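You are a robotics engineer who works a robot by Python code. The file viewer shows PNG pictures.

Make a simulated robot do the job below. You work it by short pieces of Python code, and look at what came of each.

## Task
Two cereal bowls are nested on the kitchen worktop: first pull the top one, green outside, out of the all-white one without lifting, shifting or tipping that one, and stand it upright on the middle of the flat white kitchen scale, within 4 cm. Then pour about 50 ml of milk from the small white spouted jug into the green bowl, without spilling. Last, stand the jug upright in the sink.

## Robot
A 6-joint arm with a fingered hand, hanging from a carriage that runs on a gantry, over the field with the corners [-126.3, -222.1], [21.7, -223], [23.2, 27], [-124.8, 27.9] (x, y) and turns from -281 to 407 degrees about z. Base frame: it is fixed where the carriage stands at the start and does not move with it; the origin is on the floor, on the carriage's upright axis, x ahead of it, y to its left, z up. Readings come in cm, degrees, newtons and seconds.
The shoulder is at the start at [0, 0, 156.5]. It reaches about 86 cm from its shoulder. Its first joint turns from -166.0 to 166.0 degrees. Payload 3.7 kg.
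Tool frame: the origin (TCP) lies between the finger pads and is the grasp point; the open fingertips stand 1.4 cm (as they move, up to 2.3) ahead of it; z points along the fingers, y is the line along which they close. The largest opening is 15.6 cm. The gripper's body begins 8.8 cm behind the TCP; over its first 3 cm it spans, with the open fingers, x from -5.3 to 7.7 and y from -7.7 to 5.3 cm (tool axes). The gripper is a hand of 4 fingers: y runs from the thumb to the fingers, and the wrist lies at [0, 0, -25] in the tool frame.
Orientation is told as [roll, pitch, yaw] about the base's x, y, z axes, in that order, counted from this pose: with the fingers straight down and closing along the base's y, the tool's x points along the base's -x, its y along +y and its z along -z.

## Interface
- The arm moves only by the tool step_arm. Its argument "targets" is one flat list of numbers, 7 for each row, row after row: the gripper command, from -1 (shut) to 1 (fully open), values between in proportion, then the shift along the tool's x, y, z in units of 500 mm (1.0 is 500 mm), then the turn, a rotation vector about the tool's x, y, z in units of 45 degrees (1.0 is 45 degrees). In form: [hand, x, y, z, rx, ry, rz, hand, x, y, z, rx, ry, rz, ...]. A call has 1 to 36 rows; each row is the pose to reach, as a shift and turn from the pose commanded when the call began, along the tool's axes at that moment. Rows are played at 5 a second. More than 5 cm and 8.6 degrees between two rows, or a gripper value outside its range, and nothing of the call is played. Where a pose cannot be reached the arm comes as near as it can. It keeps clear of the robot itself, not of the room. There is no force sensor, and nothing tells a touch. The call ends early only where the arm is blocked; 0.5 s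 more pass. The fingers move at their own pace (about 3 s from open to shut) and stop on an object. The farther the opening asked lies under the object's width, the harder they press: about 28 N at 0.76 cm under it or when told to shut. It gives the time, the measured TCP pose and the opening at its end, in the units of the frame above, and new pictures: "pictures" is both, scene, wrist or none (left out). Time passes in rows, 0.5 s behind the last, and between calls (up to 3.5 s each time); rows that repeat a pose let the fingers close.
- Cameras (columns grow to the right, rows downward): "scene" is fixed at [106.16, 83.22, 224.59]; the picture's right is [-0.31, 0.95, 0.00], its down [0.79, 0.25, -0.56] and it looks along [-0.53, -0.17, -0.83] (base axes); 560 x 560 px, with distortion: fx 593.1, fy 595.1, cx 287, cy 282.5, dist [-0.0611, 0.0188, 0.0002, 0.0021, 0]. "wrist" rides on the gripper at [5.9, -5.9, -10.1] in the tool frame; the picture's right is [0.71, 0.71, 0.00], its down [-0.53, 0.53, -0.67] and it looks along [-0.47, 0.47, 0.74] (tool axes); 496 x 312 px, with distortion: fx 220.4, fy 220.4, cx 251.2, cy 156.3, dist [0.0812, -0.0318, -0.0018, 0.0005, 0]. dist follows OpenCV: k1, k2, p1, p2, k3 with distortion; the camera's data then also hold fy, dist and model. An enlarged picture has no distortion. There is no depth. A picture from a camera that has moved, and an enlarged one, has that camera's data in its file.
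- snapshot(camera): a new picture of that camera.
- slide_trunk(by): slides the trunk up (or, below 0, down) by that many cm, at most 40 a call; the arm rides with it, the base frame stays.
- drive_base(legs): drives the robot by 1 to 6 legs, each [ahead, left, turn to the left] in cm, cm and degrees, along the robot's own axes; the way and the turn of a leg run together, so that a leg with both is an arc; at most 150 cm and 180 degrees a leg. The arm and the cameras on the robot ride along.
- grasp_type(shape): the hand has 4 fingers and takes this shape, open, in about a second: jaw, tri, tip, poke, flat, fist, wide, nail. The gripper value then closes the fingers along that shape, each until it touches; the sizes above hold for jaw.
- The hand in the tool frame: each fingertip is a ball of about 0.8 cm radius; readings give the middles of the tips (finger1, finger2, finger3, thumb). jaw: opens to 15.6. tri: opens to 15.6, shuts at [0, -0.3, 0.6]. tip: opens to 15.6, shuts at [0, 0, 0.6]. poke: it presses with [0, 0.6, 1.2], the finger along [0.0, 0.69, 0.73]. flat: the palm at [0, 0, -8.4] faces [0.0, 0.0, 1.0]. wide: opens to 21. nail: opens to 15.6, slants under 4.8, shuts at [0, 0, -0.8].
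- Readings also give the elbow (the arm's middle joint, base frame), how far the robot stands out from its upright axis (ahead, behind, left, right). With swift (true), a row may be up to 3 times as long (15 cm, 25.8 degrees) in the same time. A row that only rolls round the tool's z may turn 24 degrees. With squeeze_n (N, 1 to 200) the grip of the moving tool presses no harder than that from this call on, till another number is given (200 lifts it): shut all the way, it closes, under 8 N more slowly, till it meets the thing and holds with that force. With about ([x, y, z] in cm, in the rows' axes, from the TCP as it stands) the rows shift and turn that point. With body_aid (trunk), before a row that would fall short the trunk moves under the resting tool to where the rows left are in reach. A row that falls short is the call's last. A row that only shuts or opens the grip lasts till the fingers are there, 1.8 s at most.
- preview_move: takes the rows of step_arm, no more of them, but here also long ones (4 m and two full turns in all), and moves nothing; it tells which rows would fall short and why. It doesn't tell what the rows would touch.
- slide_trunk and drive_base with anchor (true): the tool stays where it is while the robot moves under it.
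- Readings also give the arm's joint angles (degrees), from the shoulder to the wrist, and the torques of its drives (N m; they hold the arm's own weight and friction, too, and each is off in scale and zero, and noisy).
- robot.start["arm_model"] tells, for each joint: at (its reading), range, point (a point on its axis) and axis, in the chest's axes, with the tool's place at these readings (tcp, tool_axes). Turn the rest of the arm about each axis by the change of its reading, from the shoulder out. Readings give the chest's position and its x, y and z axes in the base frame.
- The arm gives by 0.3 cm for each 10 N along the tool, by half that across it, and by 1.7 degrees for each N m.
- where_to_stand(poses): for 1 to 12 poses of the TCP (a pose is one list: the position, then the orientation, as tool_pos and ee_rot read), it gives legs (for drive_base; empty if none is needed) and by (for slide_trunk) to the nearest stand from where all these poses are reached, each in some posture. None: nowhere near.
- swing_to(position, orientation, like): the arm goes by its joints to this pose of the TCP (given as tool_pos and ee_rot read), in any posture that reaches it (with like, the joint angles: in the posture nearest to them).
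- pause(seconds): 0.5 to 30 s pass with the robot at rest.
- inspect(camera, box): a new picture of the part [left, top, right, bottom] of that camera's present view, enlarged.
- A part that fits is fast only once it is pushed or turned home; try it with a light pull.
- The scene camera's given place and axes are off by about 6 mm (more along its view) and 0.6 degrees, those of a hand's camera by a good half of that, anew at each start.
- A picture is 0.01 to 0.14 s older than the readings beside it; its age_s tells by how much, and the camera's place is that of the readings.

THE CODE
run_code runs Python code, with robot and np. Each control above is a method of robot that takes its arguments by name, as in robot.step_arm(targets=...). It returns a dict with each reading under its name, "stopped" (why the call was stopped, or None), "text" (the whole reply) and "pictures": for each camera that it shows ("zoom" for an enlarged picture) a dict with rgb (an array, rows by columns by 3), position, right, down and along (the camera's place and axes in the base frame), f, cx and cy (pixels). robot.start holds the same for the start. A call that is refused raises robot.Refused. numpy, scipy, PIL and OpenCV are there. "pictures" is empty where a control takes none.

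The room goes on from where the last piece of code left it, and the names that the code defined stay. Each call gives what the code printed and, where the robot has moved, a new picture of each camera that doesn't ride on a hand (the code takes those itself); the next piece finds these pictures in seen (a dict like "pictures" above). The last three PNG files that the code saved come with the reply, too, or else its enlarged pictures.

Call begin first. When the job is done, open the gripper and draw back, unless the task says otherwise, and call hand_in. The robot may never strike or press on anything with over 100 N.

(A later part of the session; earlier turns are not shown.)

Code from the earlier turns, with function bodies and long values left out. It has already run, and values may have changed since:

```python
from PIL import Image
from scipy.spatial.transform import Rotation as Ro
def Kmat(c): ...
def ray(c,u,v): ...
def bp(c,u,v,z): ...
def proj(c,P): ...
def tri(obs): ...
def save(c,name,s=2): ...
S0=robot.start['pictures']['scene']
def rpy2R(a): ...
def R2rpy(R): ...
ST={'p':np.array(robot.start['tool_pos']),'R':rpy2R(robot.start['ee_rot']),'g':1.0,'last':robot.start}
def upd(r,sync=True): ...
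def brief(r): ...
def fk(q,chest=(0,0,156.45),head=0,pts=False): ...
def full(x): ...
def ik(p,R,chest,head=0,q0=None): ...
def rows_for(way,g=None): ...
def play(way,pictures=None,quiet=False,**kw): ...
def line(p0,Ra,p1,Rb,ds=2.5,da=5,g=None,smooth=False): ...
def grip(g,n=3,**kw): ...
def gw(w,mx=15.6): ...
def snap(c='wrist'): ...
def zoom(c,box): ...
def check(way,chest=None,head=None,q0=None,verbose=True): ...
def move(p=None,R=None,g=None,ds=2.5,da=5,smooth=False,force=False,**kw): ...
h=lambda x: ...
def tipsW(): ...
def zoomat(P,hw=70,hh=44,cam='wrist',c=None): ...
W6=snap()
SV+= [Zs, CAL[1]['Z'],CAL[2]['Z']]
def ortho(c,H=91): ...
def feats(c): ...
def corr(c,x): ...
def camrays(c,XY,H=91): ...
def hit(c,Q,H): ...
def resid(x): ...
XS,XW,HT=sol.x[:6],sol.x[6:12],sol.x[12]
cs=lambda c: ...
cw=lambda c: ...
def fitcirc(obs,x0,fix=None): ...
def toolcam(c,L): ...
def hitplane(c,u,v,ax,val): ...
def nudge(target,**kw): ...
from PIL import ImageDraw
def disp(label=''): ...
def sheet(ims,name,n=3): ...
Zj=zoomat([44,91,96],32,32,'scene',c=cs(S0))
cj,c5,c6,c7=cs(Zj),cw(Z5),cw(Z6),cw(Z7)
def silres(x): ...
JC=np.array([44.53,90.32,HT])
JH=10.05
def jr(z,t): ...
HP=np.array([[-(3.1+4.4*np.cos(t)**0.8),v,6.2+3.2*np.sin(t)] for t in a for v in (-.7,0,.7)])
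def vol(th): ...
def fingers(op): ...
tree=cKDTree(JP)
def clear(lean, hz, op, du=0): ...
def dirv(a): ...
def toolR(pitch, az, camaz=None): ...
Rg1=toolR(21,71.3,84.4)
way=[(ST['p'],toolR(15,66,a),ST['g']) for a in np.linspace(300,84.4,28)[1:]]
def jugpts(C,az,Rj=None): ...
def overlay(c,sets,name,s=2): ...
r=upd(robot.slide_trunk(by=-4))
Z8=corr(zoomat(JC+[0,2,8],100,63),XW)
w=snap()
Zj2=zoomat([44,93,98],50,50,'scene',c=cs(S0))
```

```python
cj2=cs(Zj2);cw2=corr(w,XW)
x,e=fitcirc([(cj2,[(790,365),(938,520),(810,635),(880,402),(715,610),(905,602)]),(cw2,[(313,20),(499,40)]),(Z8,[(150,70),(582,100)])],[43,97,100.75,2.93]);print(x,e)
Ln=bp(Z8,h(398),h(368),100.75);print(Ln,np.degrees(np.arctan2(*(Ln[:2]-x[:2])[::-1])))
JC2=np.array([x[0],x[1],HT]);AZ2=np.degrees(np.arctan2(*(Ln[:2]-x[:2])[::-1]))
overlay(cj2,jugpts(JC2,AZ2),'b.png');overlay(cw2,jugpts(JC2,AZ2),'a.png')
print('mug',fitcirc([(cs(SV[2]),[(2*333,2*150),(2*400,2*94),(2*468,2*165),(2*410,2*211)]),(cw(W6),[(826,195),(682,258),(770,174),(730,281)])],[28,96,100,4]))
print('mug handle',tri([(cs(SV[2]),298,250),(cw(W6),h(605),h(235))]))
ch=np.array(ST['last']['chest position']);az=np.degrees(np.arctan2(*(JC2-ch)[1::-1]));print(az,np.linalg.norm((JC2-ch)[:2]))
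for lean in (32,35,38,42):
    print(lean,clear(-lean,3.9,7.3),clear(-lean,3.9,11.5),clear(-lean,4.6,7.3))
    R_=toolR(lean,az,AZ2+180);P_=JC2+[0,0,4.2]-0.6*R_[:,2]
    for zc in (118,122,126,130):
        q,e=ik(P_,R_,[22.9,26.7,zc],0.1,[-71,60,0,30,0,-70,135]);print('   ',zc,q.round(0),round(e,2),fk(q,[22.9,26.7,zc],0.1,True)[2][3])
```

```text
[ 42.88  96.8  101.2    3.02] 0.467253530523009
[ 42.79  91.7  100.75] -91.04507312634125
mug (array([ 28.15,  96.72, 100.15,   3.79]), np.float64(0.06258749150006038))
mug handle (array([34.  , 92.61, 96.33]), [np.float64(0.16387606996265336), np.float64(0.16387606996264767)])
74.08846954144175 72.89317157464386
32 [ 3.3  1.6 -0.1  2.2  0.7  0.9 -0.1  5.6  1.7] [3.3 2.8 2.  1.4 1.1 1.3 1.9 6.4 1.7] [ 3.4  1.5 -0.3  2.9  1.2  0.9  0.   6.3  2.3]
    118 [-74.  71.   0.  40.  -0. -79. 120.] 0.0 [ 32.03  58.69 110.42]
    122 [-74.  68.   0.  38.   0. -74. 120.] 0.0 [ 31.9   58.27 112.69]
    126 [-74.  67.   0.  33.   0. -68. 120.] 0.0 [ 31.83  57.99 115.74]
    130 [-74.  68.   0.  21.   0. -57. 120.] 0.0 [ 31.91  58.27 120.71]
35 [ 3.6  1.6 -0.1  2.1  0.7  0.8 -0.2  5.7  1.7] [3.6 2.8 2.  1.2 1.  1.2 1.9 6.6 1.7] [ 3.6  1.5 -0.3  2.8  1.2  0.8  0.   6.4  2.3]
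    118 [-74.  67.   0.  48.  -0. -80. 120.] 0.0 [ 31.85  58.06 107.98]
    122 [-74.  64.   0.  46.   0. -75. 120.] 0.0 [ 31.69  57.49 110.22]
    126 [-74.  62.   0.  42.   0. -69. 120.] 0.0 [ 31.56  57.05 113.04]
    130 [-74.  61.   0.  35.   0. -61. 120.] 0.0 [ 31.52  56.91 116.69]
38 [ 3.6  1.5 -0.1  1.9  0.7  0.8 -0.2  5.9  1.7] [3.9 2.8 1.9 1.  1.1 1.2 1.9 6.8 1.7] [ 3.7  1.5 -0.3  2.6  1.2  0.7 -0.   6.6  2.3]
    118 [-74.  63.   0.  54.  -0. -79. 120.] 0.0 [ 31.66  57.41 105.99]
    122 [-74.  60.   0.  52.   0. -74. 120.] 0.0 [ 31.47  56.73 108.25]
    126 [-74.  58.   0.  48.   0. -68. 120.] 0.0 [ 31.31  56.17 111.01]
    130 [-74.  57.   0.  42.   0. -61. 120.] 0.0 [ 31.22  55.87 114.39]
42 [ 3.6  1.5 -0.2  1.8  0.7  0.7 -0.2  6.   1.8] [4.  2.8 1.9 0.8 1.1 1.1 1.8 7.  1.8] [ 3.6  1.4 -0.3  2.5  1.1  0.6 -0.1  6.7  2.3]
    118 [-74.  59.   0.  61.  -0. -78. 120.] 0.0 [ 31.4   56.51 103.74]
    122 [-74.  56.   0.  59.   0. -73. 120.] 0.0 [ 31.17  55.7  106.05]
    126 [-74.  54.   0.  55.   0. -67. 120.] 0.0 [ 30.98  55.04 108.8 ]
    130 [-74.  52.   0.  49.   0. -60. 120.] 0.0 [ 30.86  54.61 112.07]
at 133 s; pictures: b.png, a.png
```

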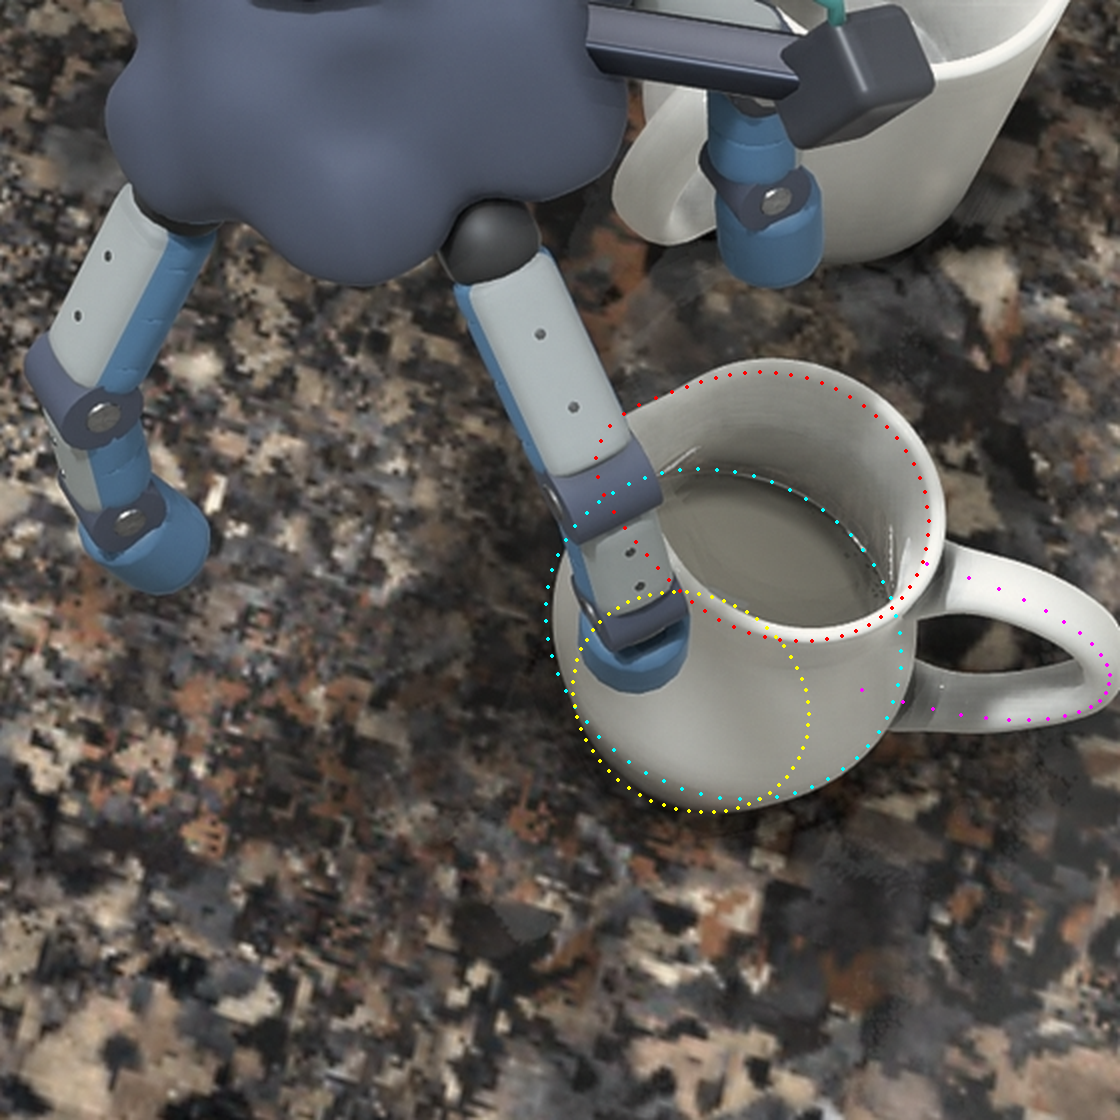

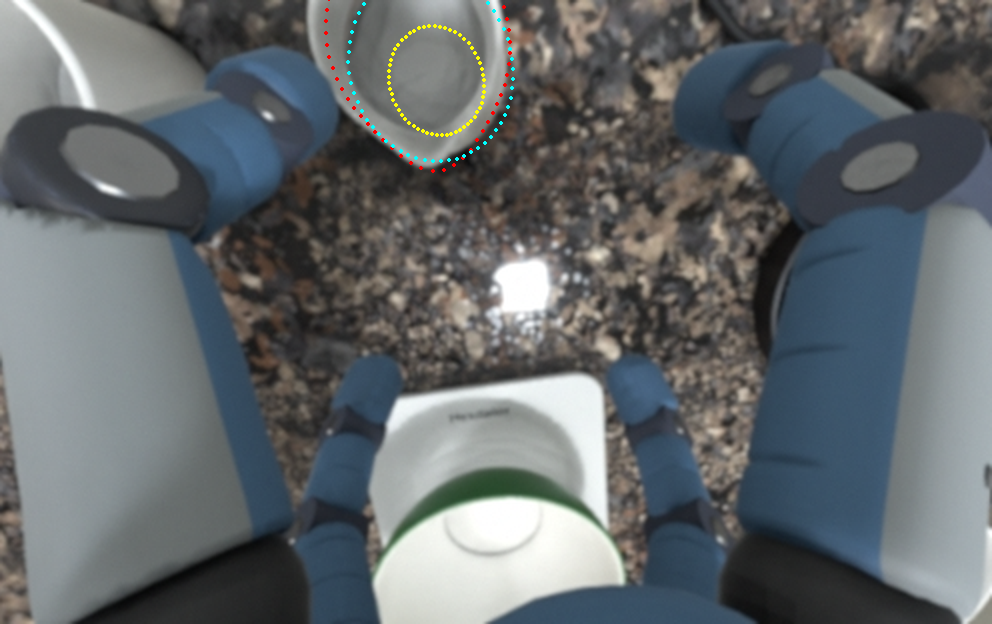

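```python
x,e=fitcirc([(cj2,[(790,365),(938,520),(810,635),(880,402),(715,610),(905,602)]),(cw2,[(313,20),(499,40)])],[43,97,100.75,2.93]);print(x,e)
Ln=bp(cw2,h(427),h(161),100.75);AZ2=np.degrees(np.arctan2(*(Ln[:2]-x[:2])[::-1]));print(Ln,AZ2)
JC2=np.array([x[0],x[1],HT])
r=robot.slide_trunk(by=-3,anchor=True);upd(r,False);brief(r)
Rg1=toolR(34,74.5,AZ2+180)
Pg1=JC2+[0,0,4.4]-0.6*Rg1[:,2]
move([Pg1[0],Pg1[1]-0.5,107],Rg1,ds=1,da=2)
w=snap();overlay(corr(w,XW),jugpts(JC2,AZ2),'a.png')
Zj3=zoomat([43,96,98],50,50,'scene',c=cs(S0));overlay(cs(Zj3),jugpts(JC2,AZ2),'b.png')
```

```text
[ 42.49  96.95 100.41   3.02] 0.042480591787616984
[ 42.46  93.36 100.75] -90.47174314978909
t 134.3 pos [44.47, 89.57, 105.85] rot [-11.6, 17.7, -142.4] w 11.48 stop None 
  q [-69.5, 60.4, 0.0, 46.9, -11.6, -86.2, 131.8] tq [0.87, 17.22, -1.41, 3.89, 0.03, 0.69, 0.05] 
  base [23.02, 26.61, 0.1] chest [22.8, 26.7, 138.62] elbow [33.99, 55.86, 124.84]
t 136.1 pos [42.52, 96.17, 106.99] rot [-18.4, 28.7, -140.2] w 11.48 stop None 
  q [-74.1, 61.7, 0.0, 40.7, -0.8, -68.7, 120.4] tq [0.55, 16.71, -1.56, 4.57, -0.01, 0.76, 0.07] 
  base [23.03, 26.61, 0.1] chest [22.82, 26.69, 138.62] elbow [31.47, 57.06, 126.09]
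  err [ 0.12  0.04 -0.01] 0.34
at 136 s; pictures: scene, a.png, b.png
```

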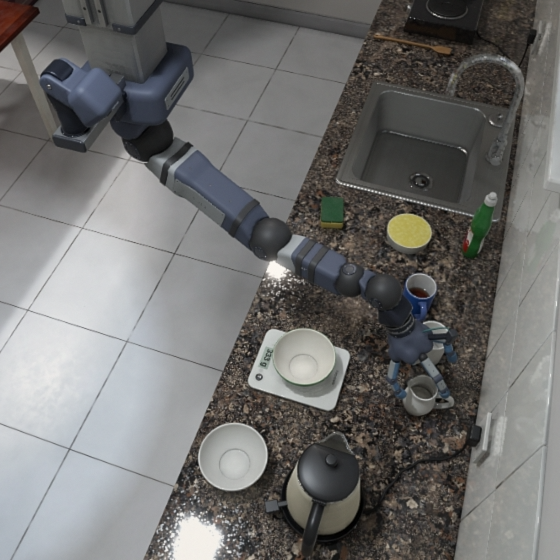

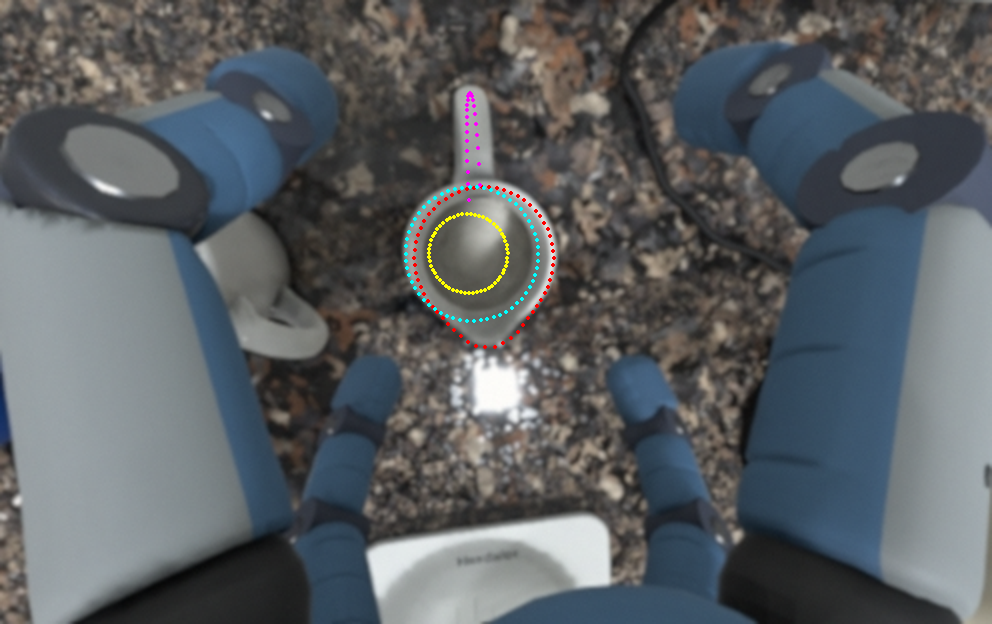

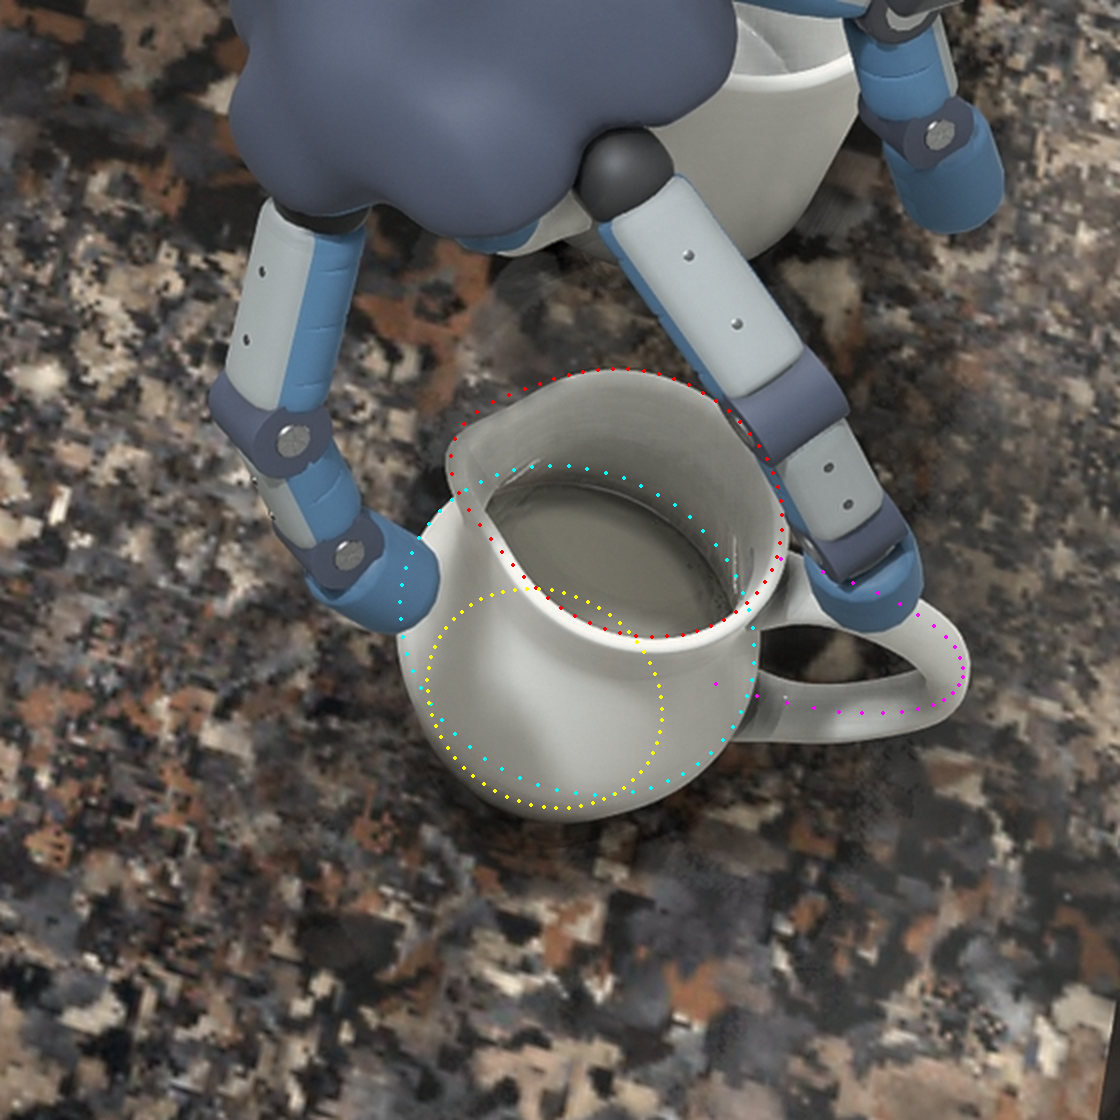

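```python
JC2=np.array([42.55,97.05,HT]);Pg1=JC2+[0,0,4.4]-0.6*Rg1[:,2]
def handpts(P,R,op):
    F=fingers(op);out=[]
    for d in ([1,0,0],[0,1,0],[-1,0,0],[0,-1,0]): out.append(P+(F[:,0:1]*np.array(d)+F[:,1:2]*np.array([0,0,1]))@R.T)
    return out
def jugclear(P,R,op,C,az):
    Rj=Ro.from_euler('z',az,degrees=True).as_matrix()
    return [round(tree.query((H_-C)@Rj)[0].min()-0.8,1) for H_ in handpts(P,R,op)]
for d in (10,8,6,4,2,0): print(d,jugclear(Pg1+[0,0,d],Rg1,11.5,JC2,AZ2),jugclear(Pg1+[0,-0.1*d,d],Rg1,11.5,JC2,AZ2))
print([H_[-1] for H_ in handpts(Pg1,Rg1,11.5)])
r=robot.slide_trunk(by=-11,anchor=True);upd(r,False);brief(r)
nudge(Pg1+[0,-0.3,5],ds=0.8)
w=snap();overlay(corr(w,XW),jugpts(JC2,AZ2),'a.png')
Zj3=zoomat([43,96,98],50,50,'scene',c=cs(S0));overlay(cs(Zj3),jugpts(JC2,AZ2),'b.png')
```

```text
10 [np.float64(7.2), np.float64(3.2), np.float64(2.1), np.float64(6.2)] [np.float64(7.0), np.float64(3.7), np.float64(2.6), np.float64(5.9)]
8 [np.float64(5.3), np.float64(2.4), np.float64(1.9), np.float64(4.5)] [np.float64(5.2), np.float64(2.9), np.float64(2.4), np.float64(4.2)]
6 [np.float64(3.6), np.float64(2.6), np.float64(1.8), np.float64(3.1)] [np.float64(3.4), np.float64(3.0), np.float64(2.2), np.float64(2.8)]
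4 [np.float64(2.3), np.float64(2.2), np.float64(1.4), np.float64(2.5)] [np.float64(2.1), np.float64(2.4), np.float64(1.6), np.float64(2.2)]
2 [np.float64(1.7), np.float64(1.9), np.float64(1.3), np.float64(2.4)] [np.float64(1.6), np.float64(2.0), np.float64(1.4), np.float64(2.4)]
0 [np.float64(0.9), np.float64(1.9), np.float64(1.7), np.float64(1.8)] [np.float64(0.9), np.float64(1.9), np.float64(1.7), np.float64(1.8)]
[array([ 47.  , 100.75,  98.32]), array([47.34, 92.9 , 93.28]), array([38.11, 93.38, 91.92]), array([ 37.77, 101.23,  96.96])]
t 138.2 pos [42.43, 96.12, 107.1] rot [-18.5, 29.0, -140.3] w 11.48 stop None 
  q [-73.6, 69.0, 0.0, 48.3, -4.3, -83.4, 123.5] tq [0.59, 16.83, -1.42, 4.22, 0.05, 1.01, 0.06] 
  base [23.02, 26.61, 0.1] chest [22.91, 26.64, 127.83] elbow [32.15, 58.26, 118.86]
t 141.1 pos [42.22, 96.43, 100.52] rot [-18.6, 28.7, -140.2] w 11.48 stop None 
  q [-74.3, 64.3, 0.0, 44.2, -0.8, -74.6, 120.6] tq [0.43, 17.27, -1.39, 4.2, 0.18, 0.89, 0.02] 
  base [23.02, 26.61, 0.1] chest [22.9, 26.63, 127.83] elbow [31.34, 57.52, 116.5]
  err [-0.21 -0.01 -0.02] 0.3
at 141 s; pictures: scene, a.png, b.png
```

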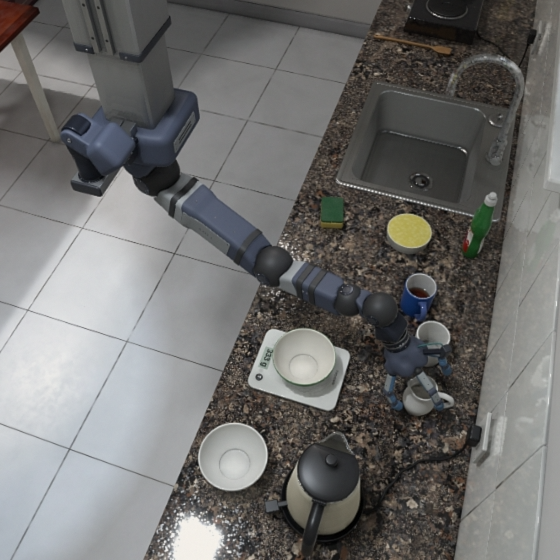

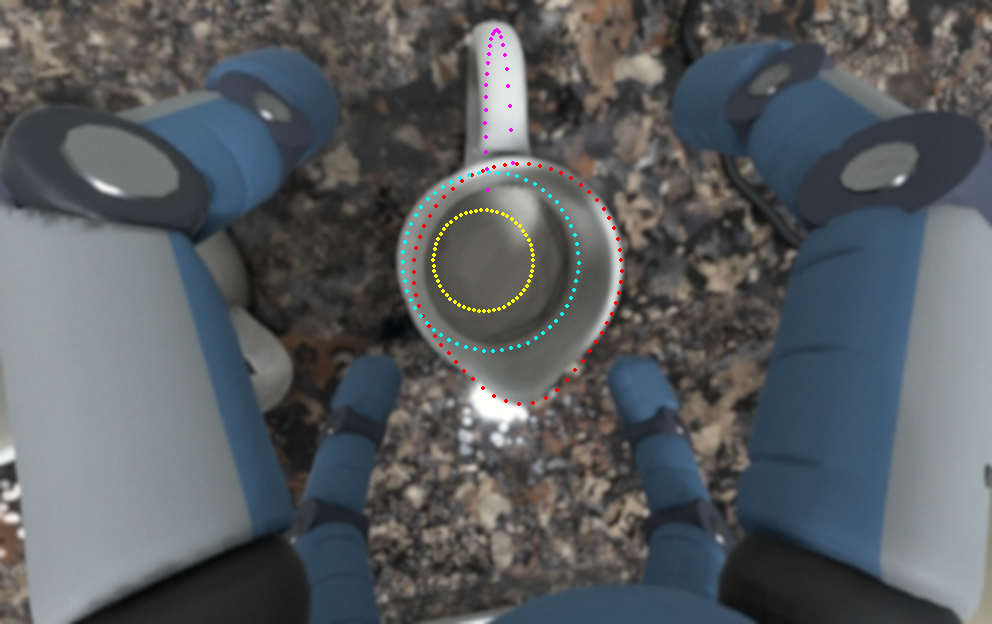

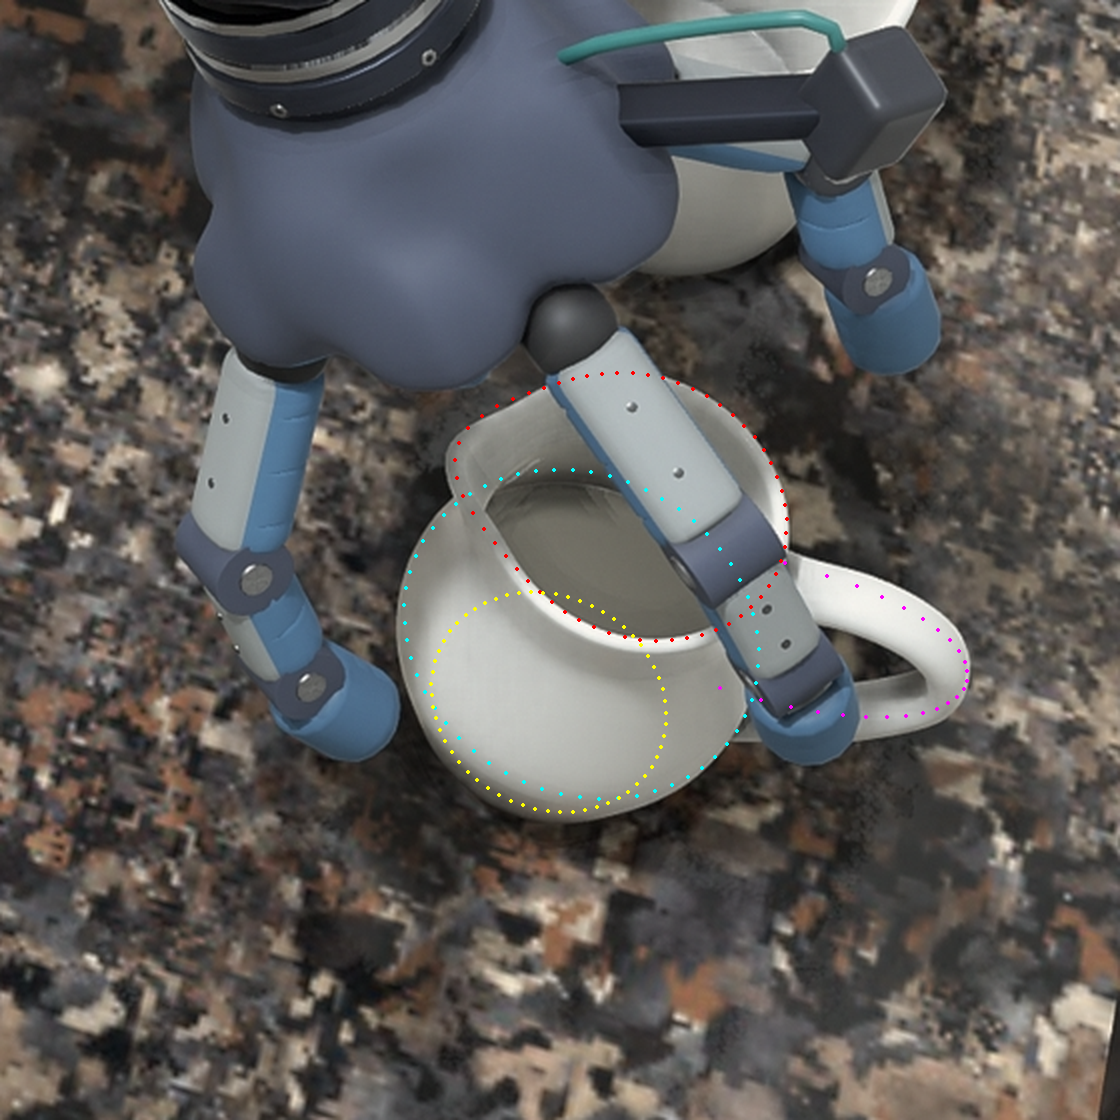

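```python
JC2=np.array([42.48,97.1,HT]);Pg1=JC2+[0,0,4.6]-0.6*Rg1[:,2]
print(jugclear(Pg1,Rg1,10.4,JC2,AZ2),[H_[-1] for H_ in handpts(Pg1,Rg1,10.4)])
grip(gw(10.4),2,quiet=True)
nudge(Pg1,ds=0.5)
w0=snap();overlay(corr(w0,XW),jugpts(JC2,AZ2),'a.png')
Zj3=zoomat([43,96,98],50,50,'scene',c=cs(S0));overlay(cs(Zj3),jugpts(JC2,AZ2),'b.png')
print(tipsW())
```

```text
[np.float64(0.8), np.float64(1.3), np.float64(1.1), np.float64(1.6)] [array([ 46.56, 100.49,  98.26]), array([46.87, 93.29, 93.63]), array([38.41, 93.73, 92.39]), array([ 38.1 , 100.93,  97.02])]
t 144.6 pos [42.41, 96.65, 95.82] rot [-18.6, 28.7, -140.2] w 10.49 stop None 
  q [-74.2, 63.5, 0.0, 35.8, -0.6, -65.5, 120.3] tq [0.33, 17.03, -1.28, 4.48, 0.17, 0.95, 0.03] 
  base [23.02, 26.61, 0.1] chest [22.9, 26.63, 127.83] elbow [31.48, 57.57, 115.86]
  err [-0.18 -0.13 -0.04] 0.3
[[ 46.53 100.41  98.13]
 [ 46.83  93.22  93.51]
 [ 38.56  93.7   92.46]
 [ 38.18 100.77  96.99]]
at 145 s; pictures: scene, a.png, b.png
```

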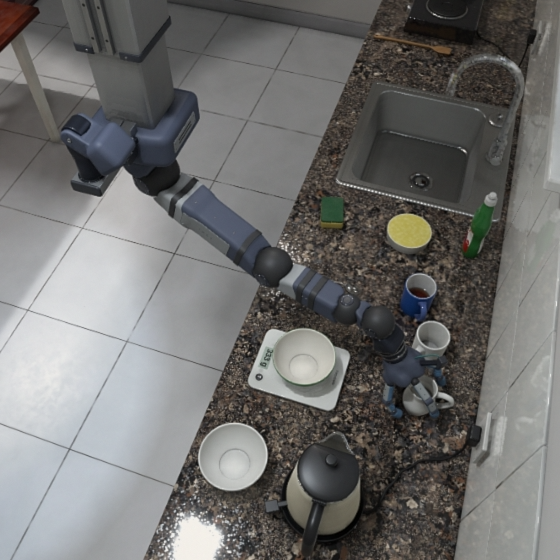

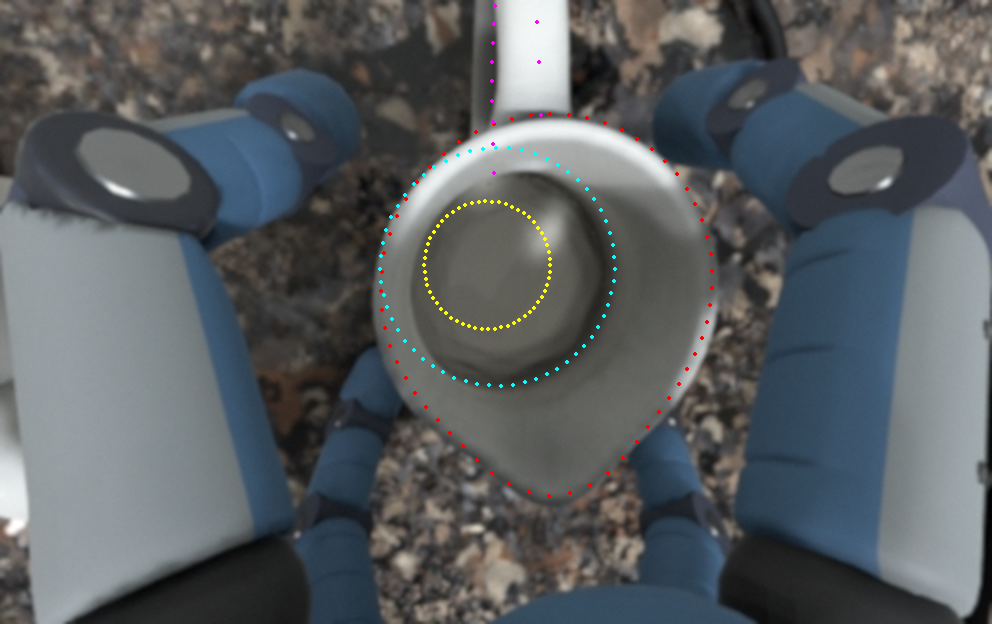

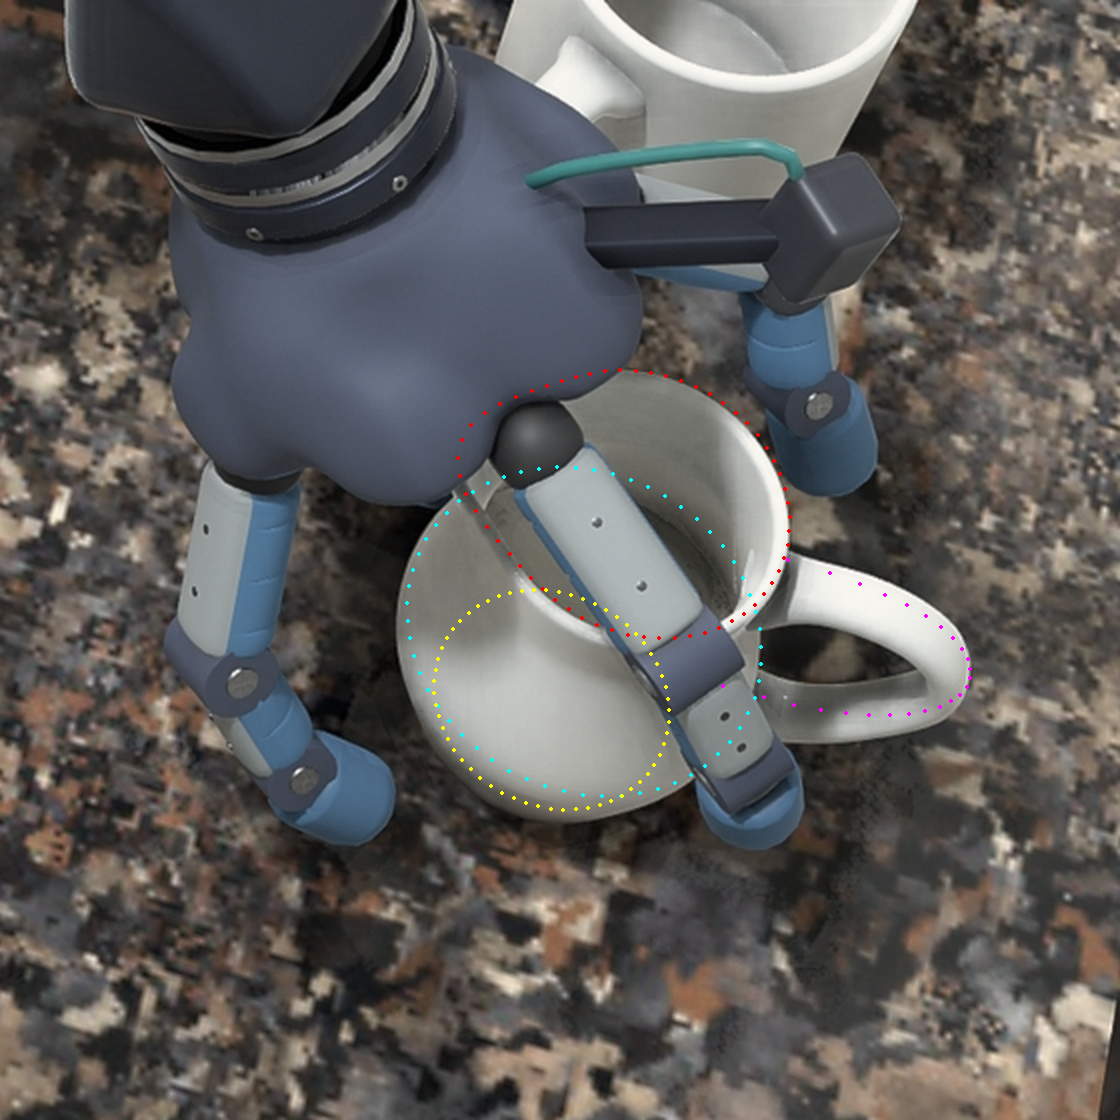

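```python
grip(-1,4,squeeze_n=5)
print(ST['last']['fingertips'])
grip(-1,3,squeeze_n=18)
print(ST['last']['fingertips'])
wa=snap();overlay(corr(wa,XW),jugpts(JC2,AZ2),'a.png')
Lg=ST['last']
def jug_in_tool(C,az,L):
    R=rpy2R(L['ee_rot']);return R.T@(C-np.array(L['tool_pos'])),R.T@Ro.from_euler('z',az,degrees=True).as_matrix()
JT=jug_in_tool(JC2,AZ2,Lg)
def jugnow(L=None):
    L=ST['last'] if L is None else L
    R=rpy2R(L['ee_rot']);return np.array(L['tool_pos'])+R@JT[0],R@JT[1]
move(ST['p']+[0,0,1.5],ds=0.25)
print(ST['last']['fingertips'])
C,Rj=jugnow()
w=snap();overlay(corr(w,XW),jugpts(C,0,Rj),'b.png')
Zj3=zoomat([43,96,98],50,50,'scene',c=cs(S0));overlay(cs(Zj3),jugpts(C,0,Rj),'c.png')
```

```text
t 147.2 pos [42.41, 96.64, 95.81] rot [-18.7, 28.7, -140.3] w 6.88 stop None 
  q [-74.2, 63.6, 0.0, 35.7, -0.8, -65.5, 120.4] tq [0.56, 18.22, -1.63, 4.81, -0.04, 1.19, 0.03] 
  base [23.02, 26.61, 0.1] chest [22.9, 26.63, 127.83] elbow [31.58, 57.58, 115.96]
  err [-0.18 -0.14 -0.05] 0.29
[[4.29, 0.07, 0.61], [0.04, 4.33, 0.54], [-4.49, 0.05, 0.57], [0.03, -4.08, 0.57]]
t 147.9 pos [42.38, 96.64, 95.79] rot [-18.7, 28.7, -140.3] w 6.75 stop None 
  q [-74.2, 63.6, 0.0, 35.7, -0.7, -65.5, 120.4] tq [0.89, 18.53, -1.69, 4.74, 0.1, 1.26, 0.03] 
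  base [23.02, 26.61, 0.1] chest [22.89, 26.63, 127.83] elbow [31.58, 57.58, 115.96]
  err [-0.21 -0.14 -0.07] 0.29
[[4.24, 0.09, 0.61], [0.02, 4.27, 0.57], [-4.38, 0.03, 0.65], [0.03, -4.02, 0.63]]
t 149.4 pos [42.35, 96.85, 97.49] rot [-18.7, 28.8, -140.2] w 6.74 stop None 
  q [-74.2, 64.3, 0.0, 37.6, -0.6, -68.1, 120.3] tq [0.61, 19.32, -1.53, 5.05, 0.07, 1.41, 0.05] 
  base [23.02, 26.61, 0.1] chest [22.89, 26.61, 127.83] elbow [31.76, 57.23, 116.13]
  err [-0.24  0.07  0.13] 0.25
[[4.24, 0.09, 0.61], [0.02, 4.27, 0.57], [-4.38, 0.03, 0.65], [0.03, -4.02, 0.63]]
at 149 s; pictures: scene, a.png, b.png, c.png
```

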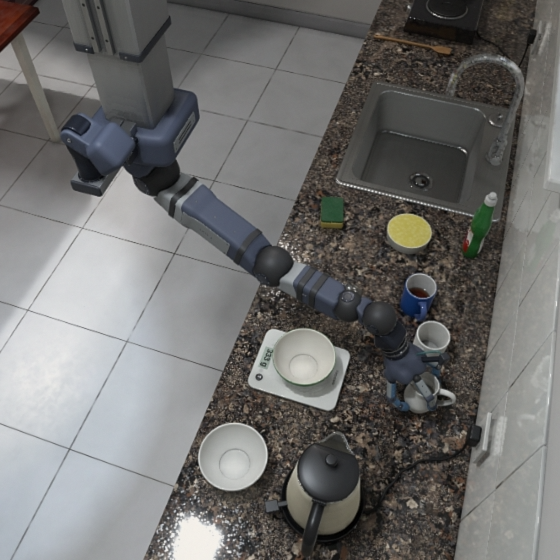

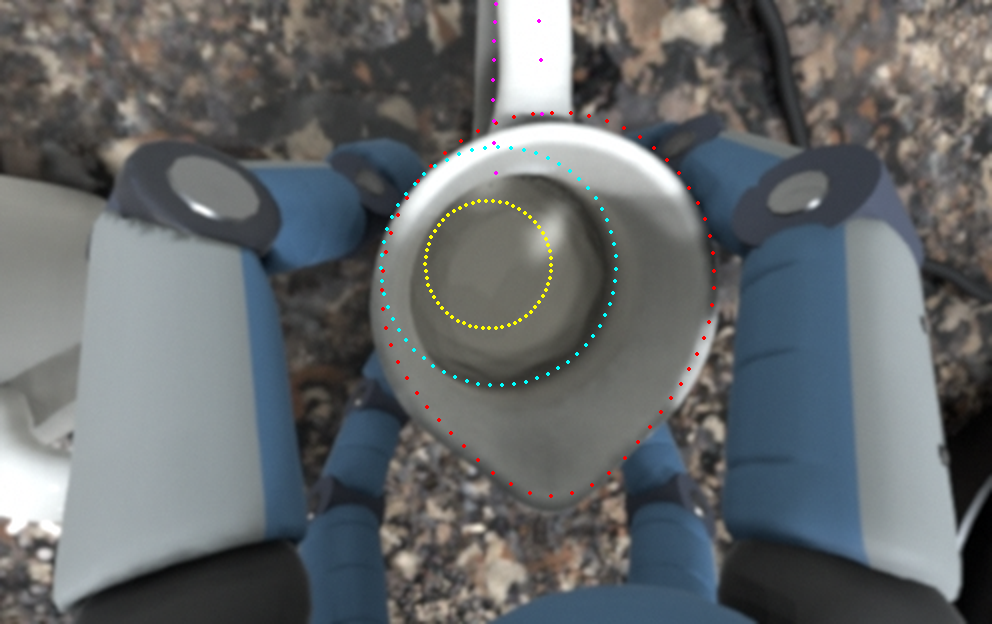

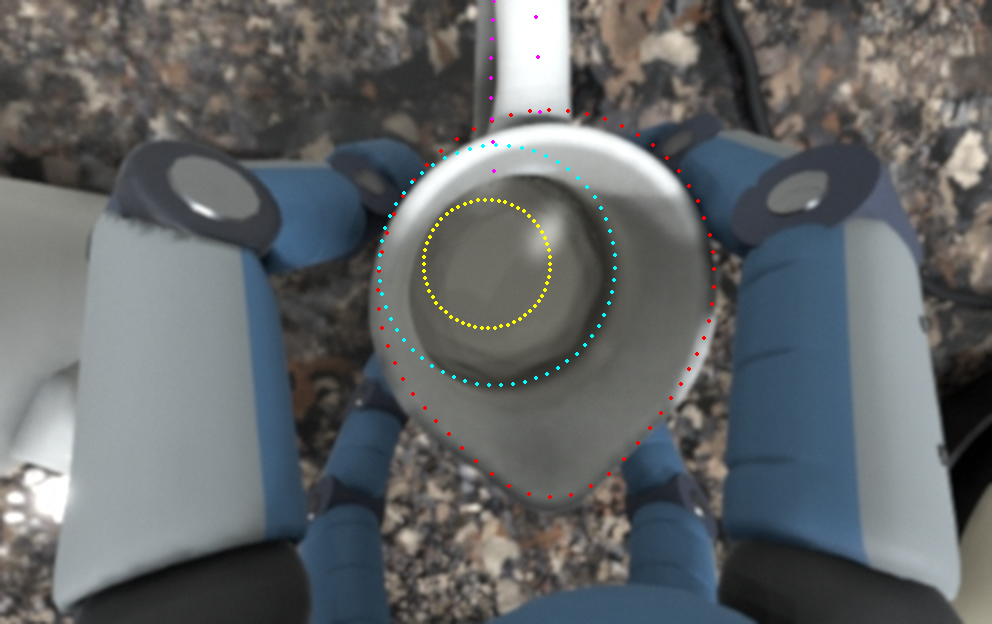

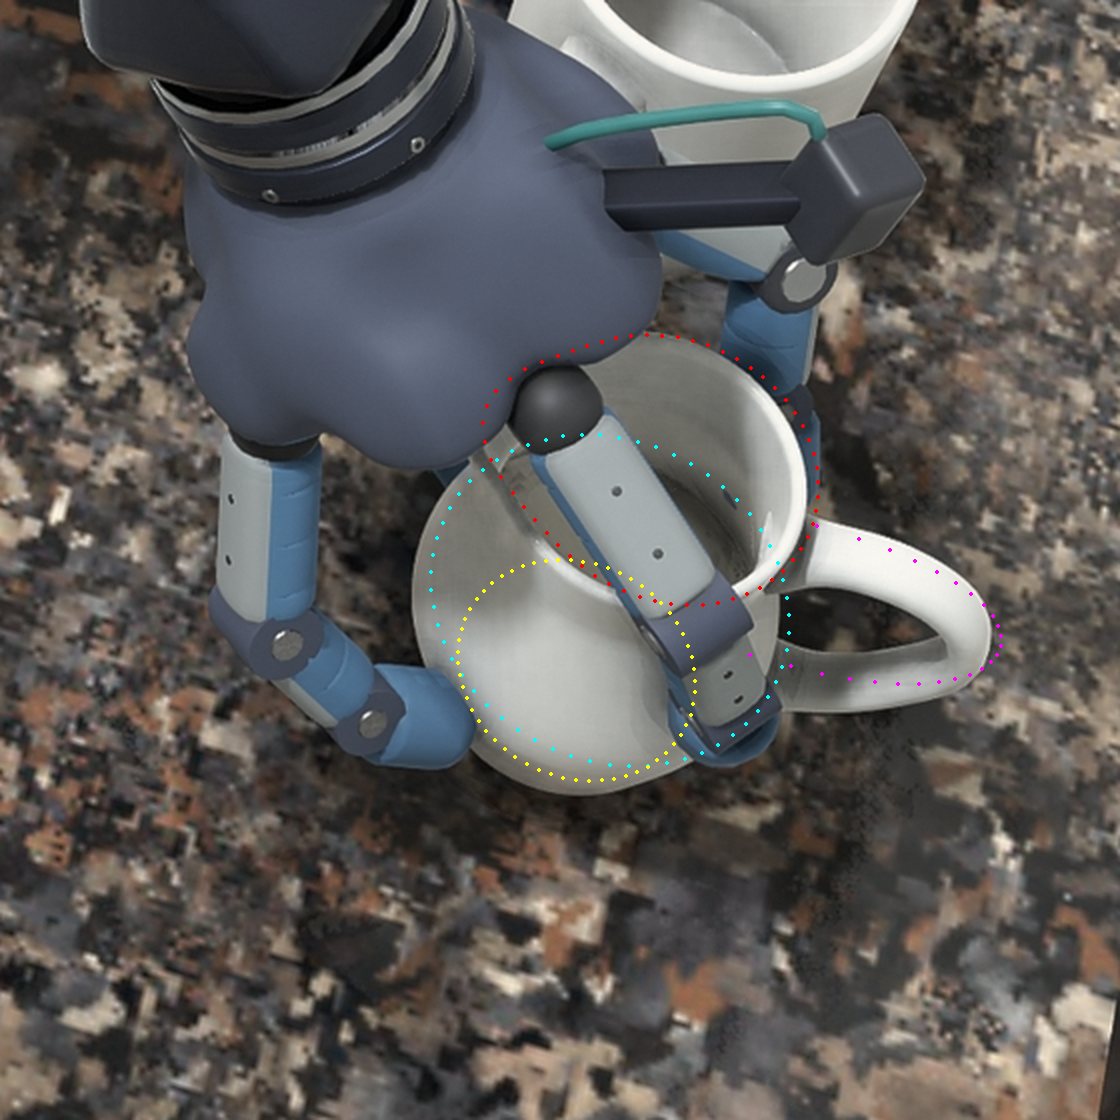

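```python
move(ST['p']+[0,0,5],ds=0.6,smooth=True)
r=upd(robot.slide_trunk(by=7));brief(r)
print(jugnow()[0])
r=upd(robot.drive_base(legs=[[-18,-27,0]]));brief(r)
C,Rj=jugnow();print(C,Rj[:,2])
w=snap();overlay(corr(w,XW),jugpts(C,0,Rj),'b.png')
Zj3=zoomat(C+[0,0,3],70,70,'scene',c=cs(S0));overlay(cs(Zj3),jugpts(C,0,Rj),'c.png')
```

```text
t 152.4 pos [42.37, 96.7, 102.32] rot [-18.6, 28.8, -140.2] w 6.74 stop None 
  q [-74.2, 66.8, 0.0, 42.6, -0.9, -75.6, 120.7] tq [0.12, 19.43, -1.4, 5.27, 0.14, 1.54, 0.0] 
  base [23.02, 26.61, 0.1] chest [22.9, 26.61, 127.83] elbow [31.93, 58.03, 117.6]
  err [-0.22 -0.08 -0.04] 0.21
t 153.9 pos [42.37, 96.83, 109.2] rot [-18.6, 28.6, -140.2] w 6.74 stop None 
  q [-74.3, 67.1, 0.0, 42.6, -0.8, -76.0, 120.6] tq [0.78, 19.65, -1.25, 5.45, 0.0, 1.32, 0.04] 
  base [23.02, 26.61, 0.1] chest [22.94, 26.66, 134.43] elbow [31.65, 58.32, 124.46]
[ 42.47  97.28 104.15]
t 156.2 pos [24.39, 69.36, 109.37] rot [-18.5, 28.9, -140.2] w 6.73 stop None 
  q [-74.2, 67.1, 0.0, 42.8, -1.0, -76.1, 120.7] tq [0.71, 19.36, -1.34, 5.15, 0.01, 1.41, 0.08] 
  base [4.85, -0.54, 0.0] chest [4.87, -0.58, 134.37] elbow [13.72, 30.74, 124.33]
[ 24.51  69.82 104.32] [-0.  0.  1.]
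at 156 s; pictures: scene, b.png, c.png
```

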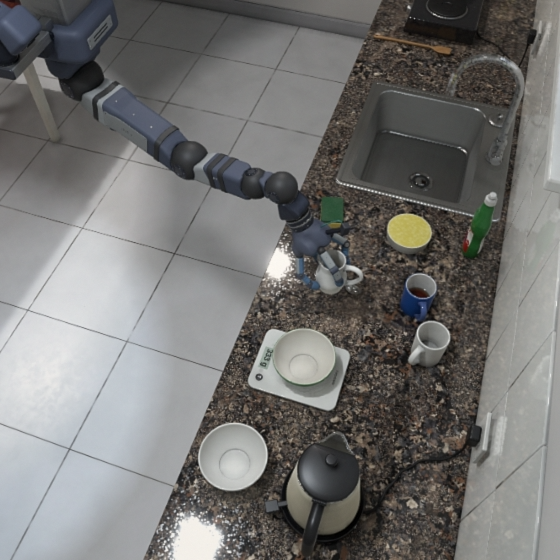

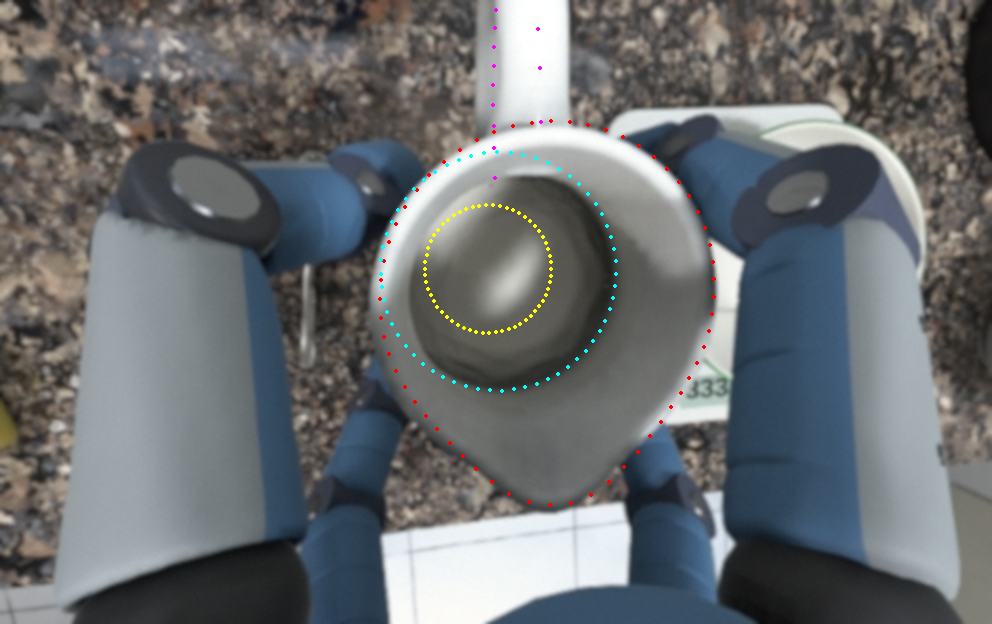

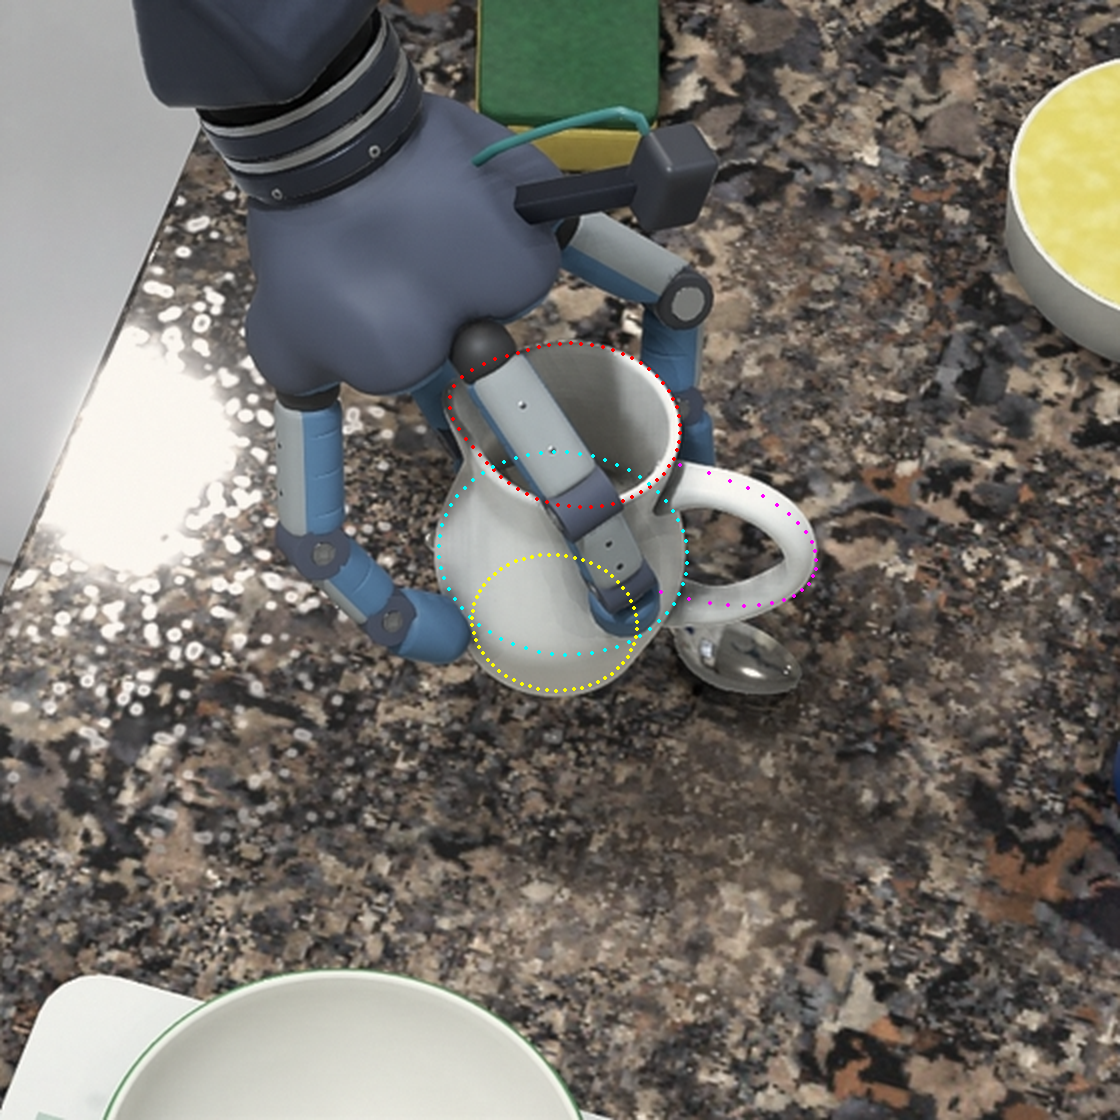

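```python
r=upd(robot.slide_trunk(by=-7));brief(r)
move([24.3,69.0,96.8],Rg1,ds=0.6,smooth=True)
for zz in (96.3,96.0,95.8,95.65):
    move([24.3,69.0,zz],ds=0.1,quiet=True);L=ST['last'];print(zz,L['tool_pos'],L['joint torques'],jugnow()[0])
```

```text
t 157.6 pos [24.42, 69.44, 102.41] rot [-18.7, 28.7, -140.1] w 6.73 stop None 
  q [-74.2, 66.9, 0.0, 43.1, -1.1, -76.2, 120.8] tq [1.05, 18.99, -1.45, 5.05, -0.01, 1.51, 0.09] 
  base [4.82, -0.58, 0.0] chest [4.93, -0.71, 127.54] elbow [13.77, 30.83, 117.6]
t 161.6 pos [24.18, 69.01, 96.71] rot [-18.6, 28.8, -140.0] w 6.79 stop None 
  q [-74.2, 62.6, 0.0, 40.3, -0.6, -69.1, 120.4] tq [0.86, 18.84, -1.42, 5.59, 0.01, 1.31, 0.02] 
  base [4.82, -0.58, 0.0] chest [4.93, -0.7, 127.55] elbow [13.29, 30.09, 114.84]
  err [-0.12  0.01 -0.09] 0.36
96.3 [24.31, 69.01, 96.41] [0.64, 18.59, -1.29, 5.68, 0.08, 1.39, 0.03] [24.42 69.47 91.36]
96.0 [24.31, 68.98, 95.89] [0.32, 18.72, -1.08, 5.25, 0.15, 1.45, -0.05] [24.41 69.43 90.84]
95.8 [24.31, 68.95, 95.87] [0.6, 17.79, -1.23, 5.06, 0.01, 1.2, 0.08] [24.42 69.41 90.82]
95.65 [24.18, 69.14, 95.92] [0.65, 15.96, -1.26, 4.07, 0.06, 0.67, -0.01] [24.31 69.59 90.87]
at 165 s; pictures: scene
```

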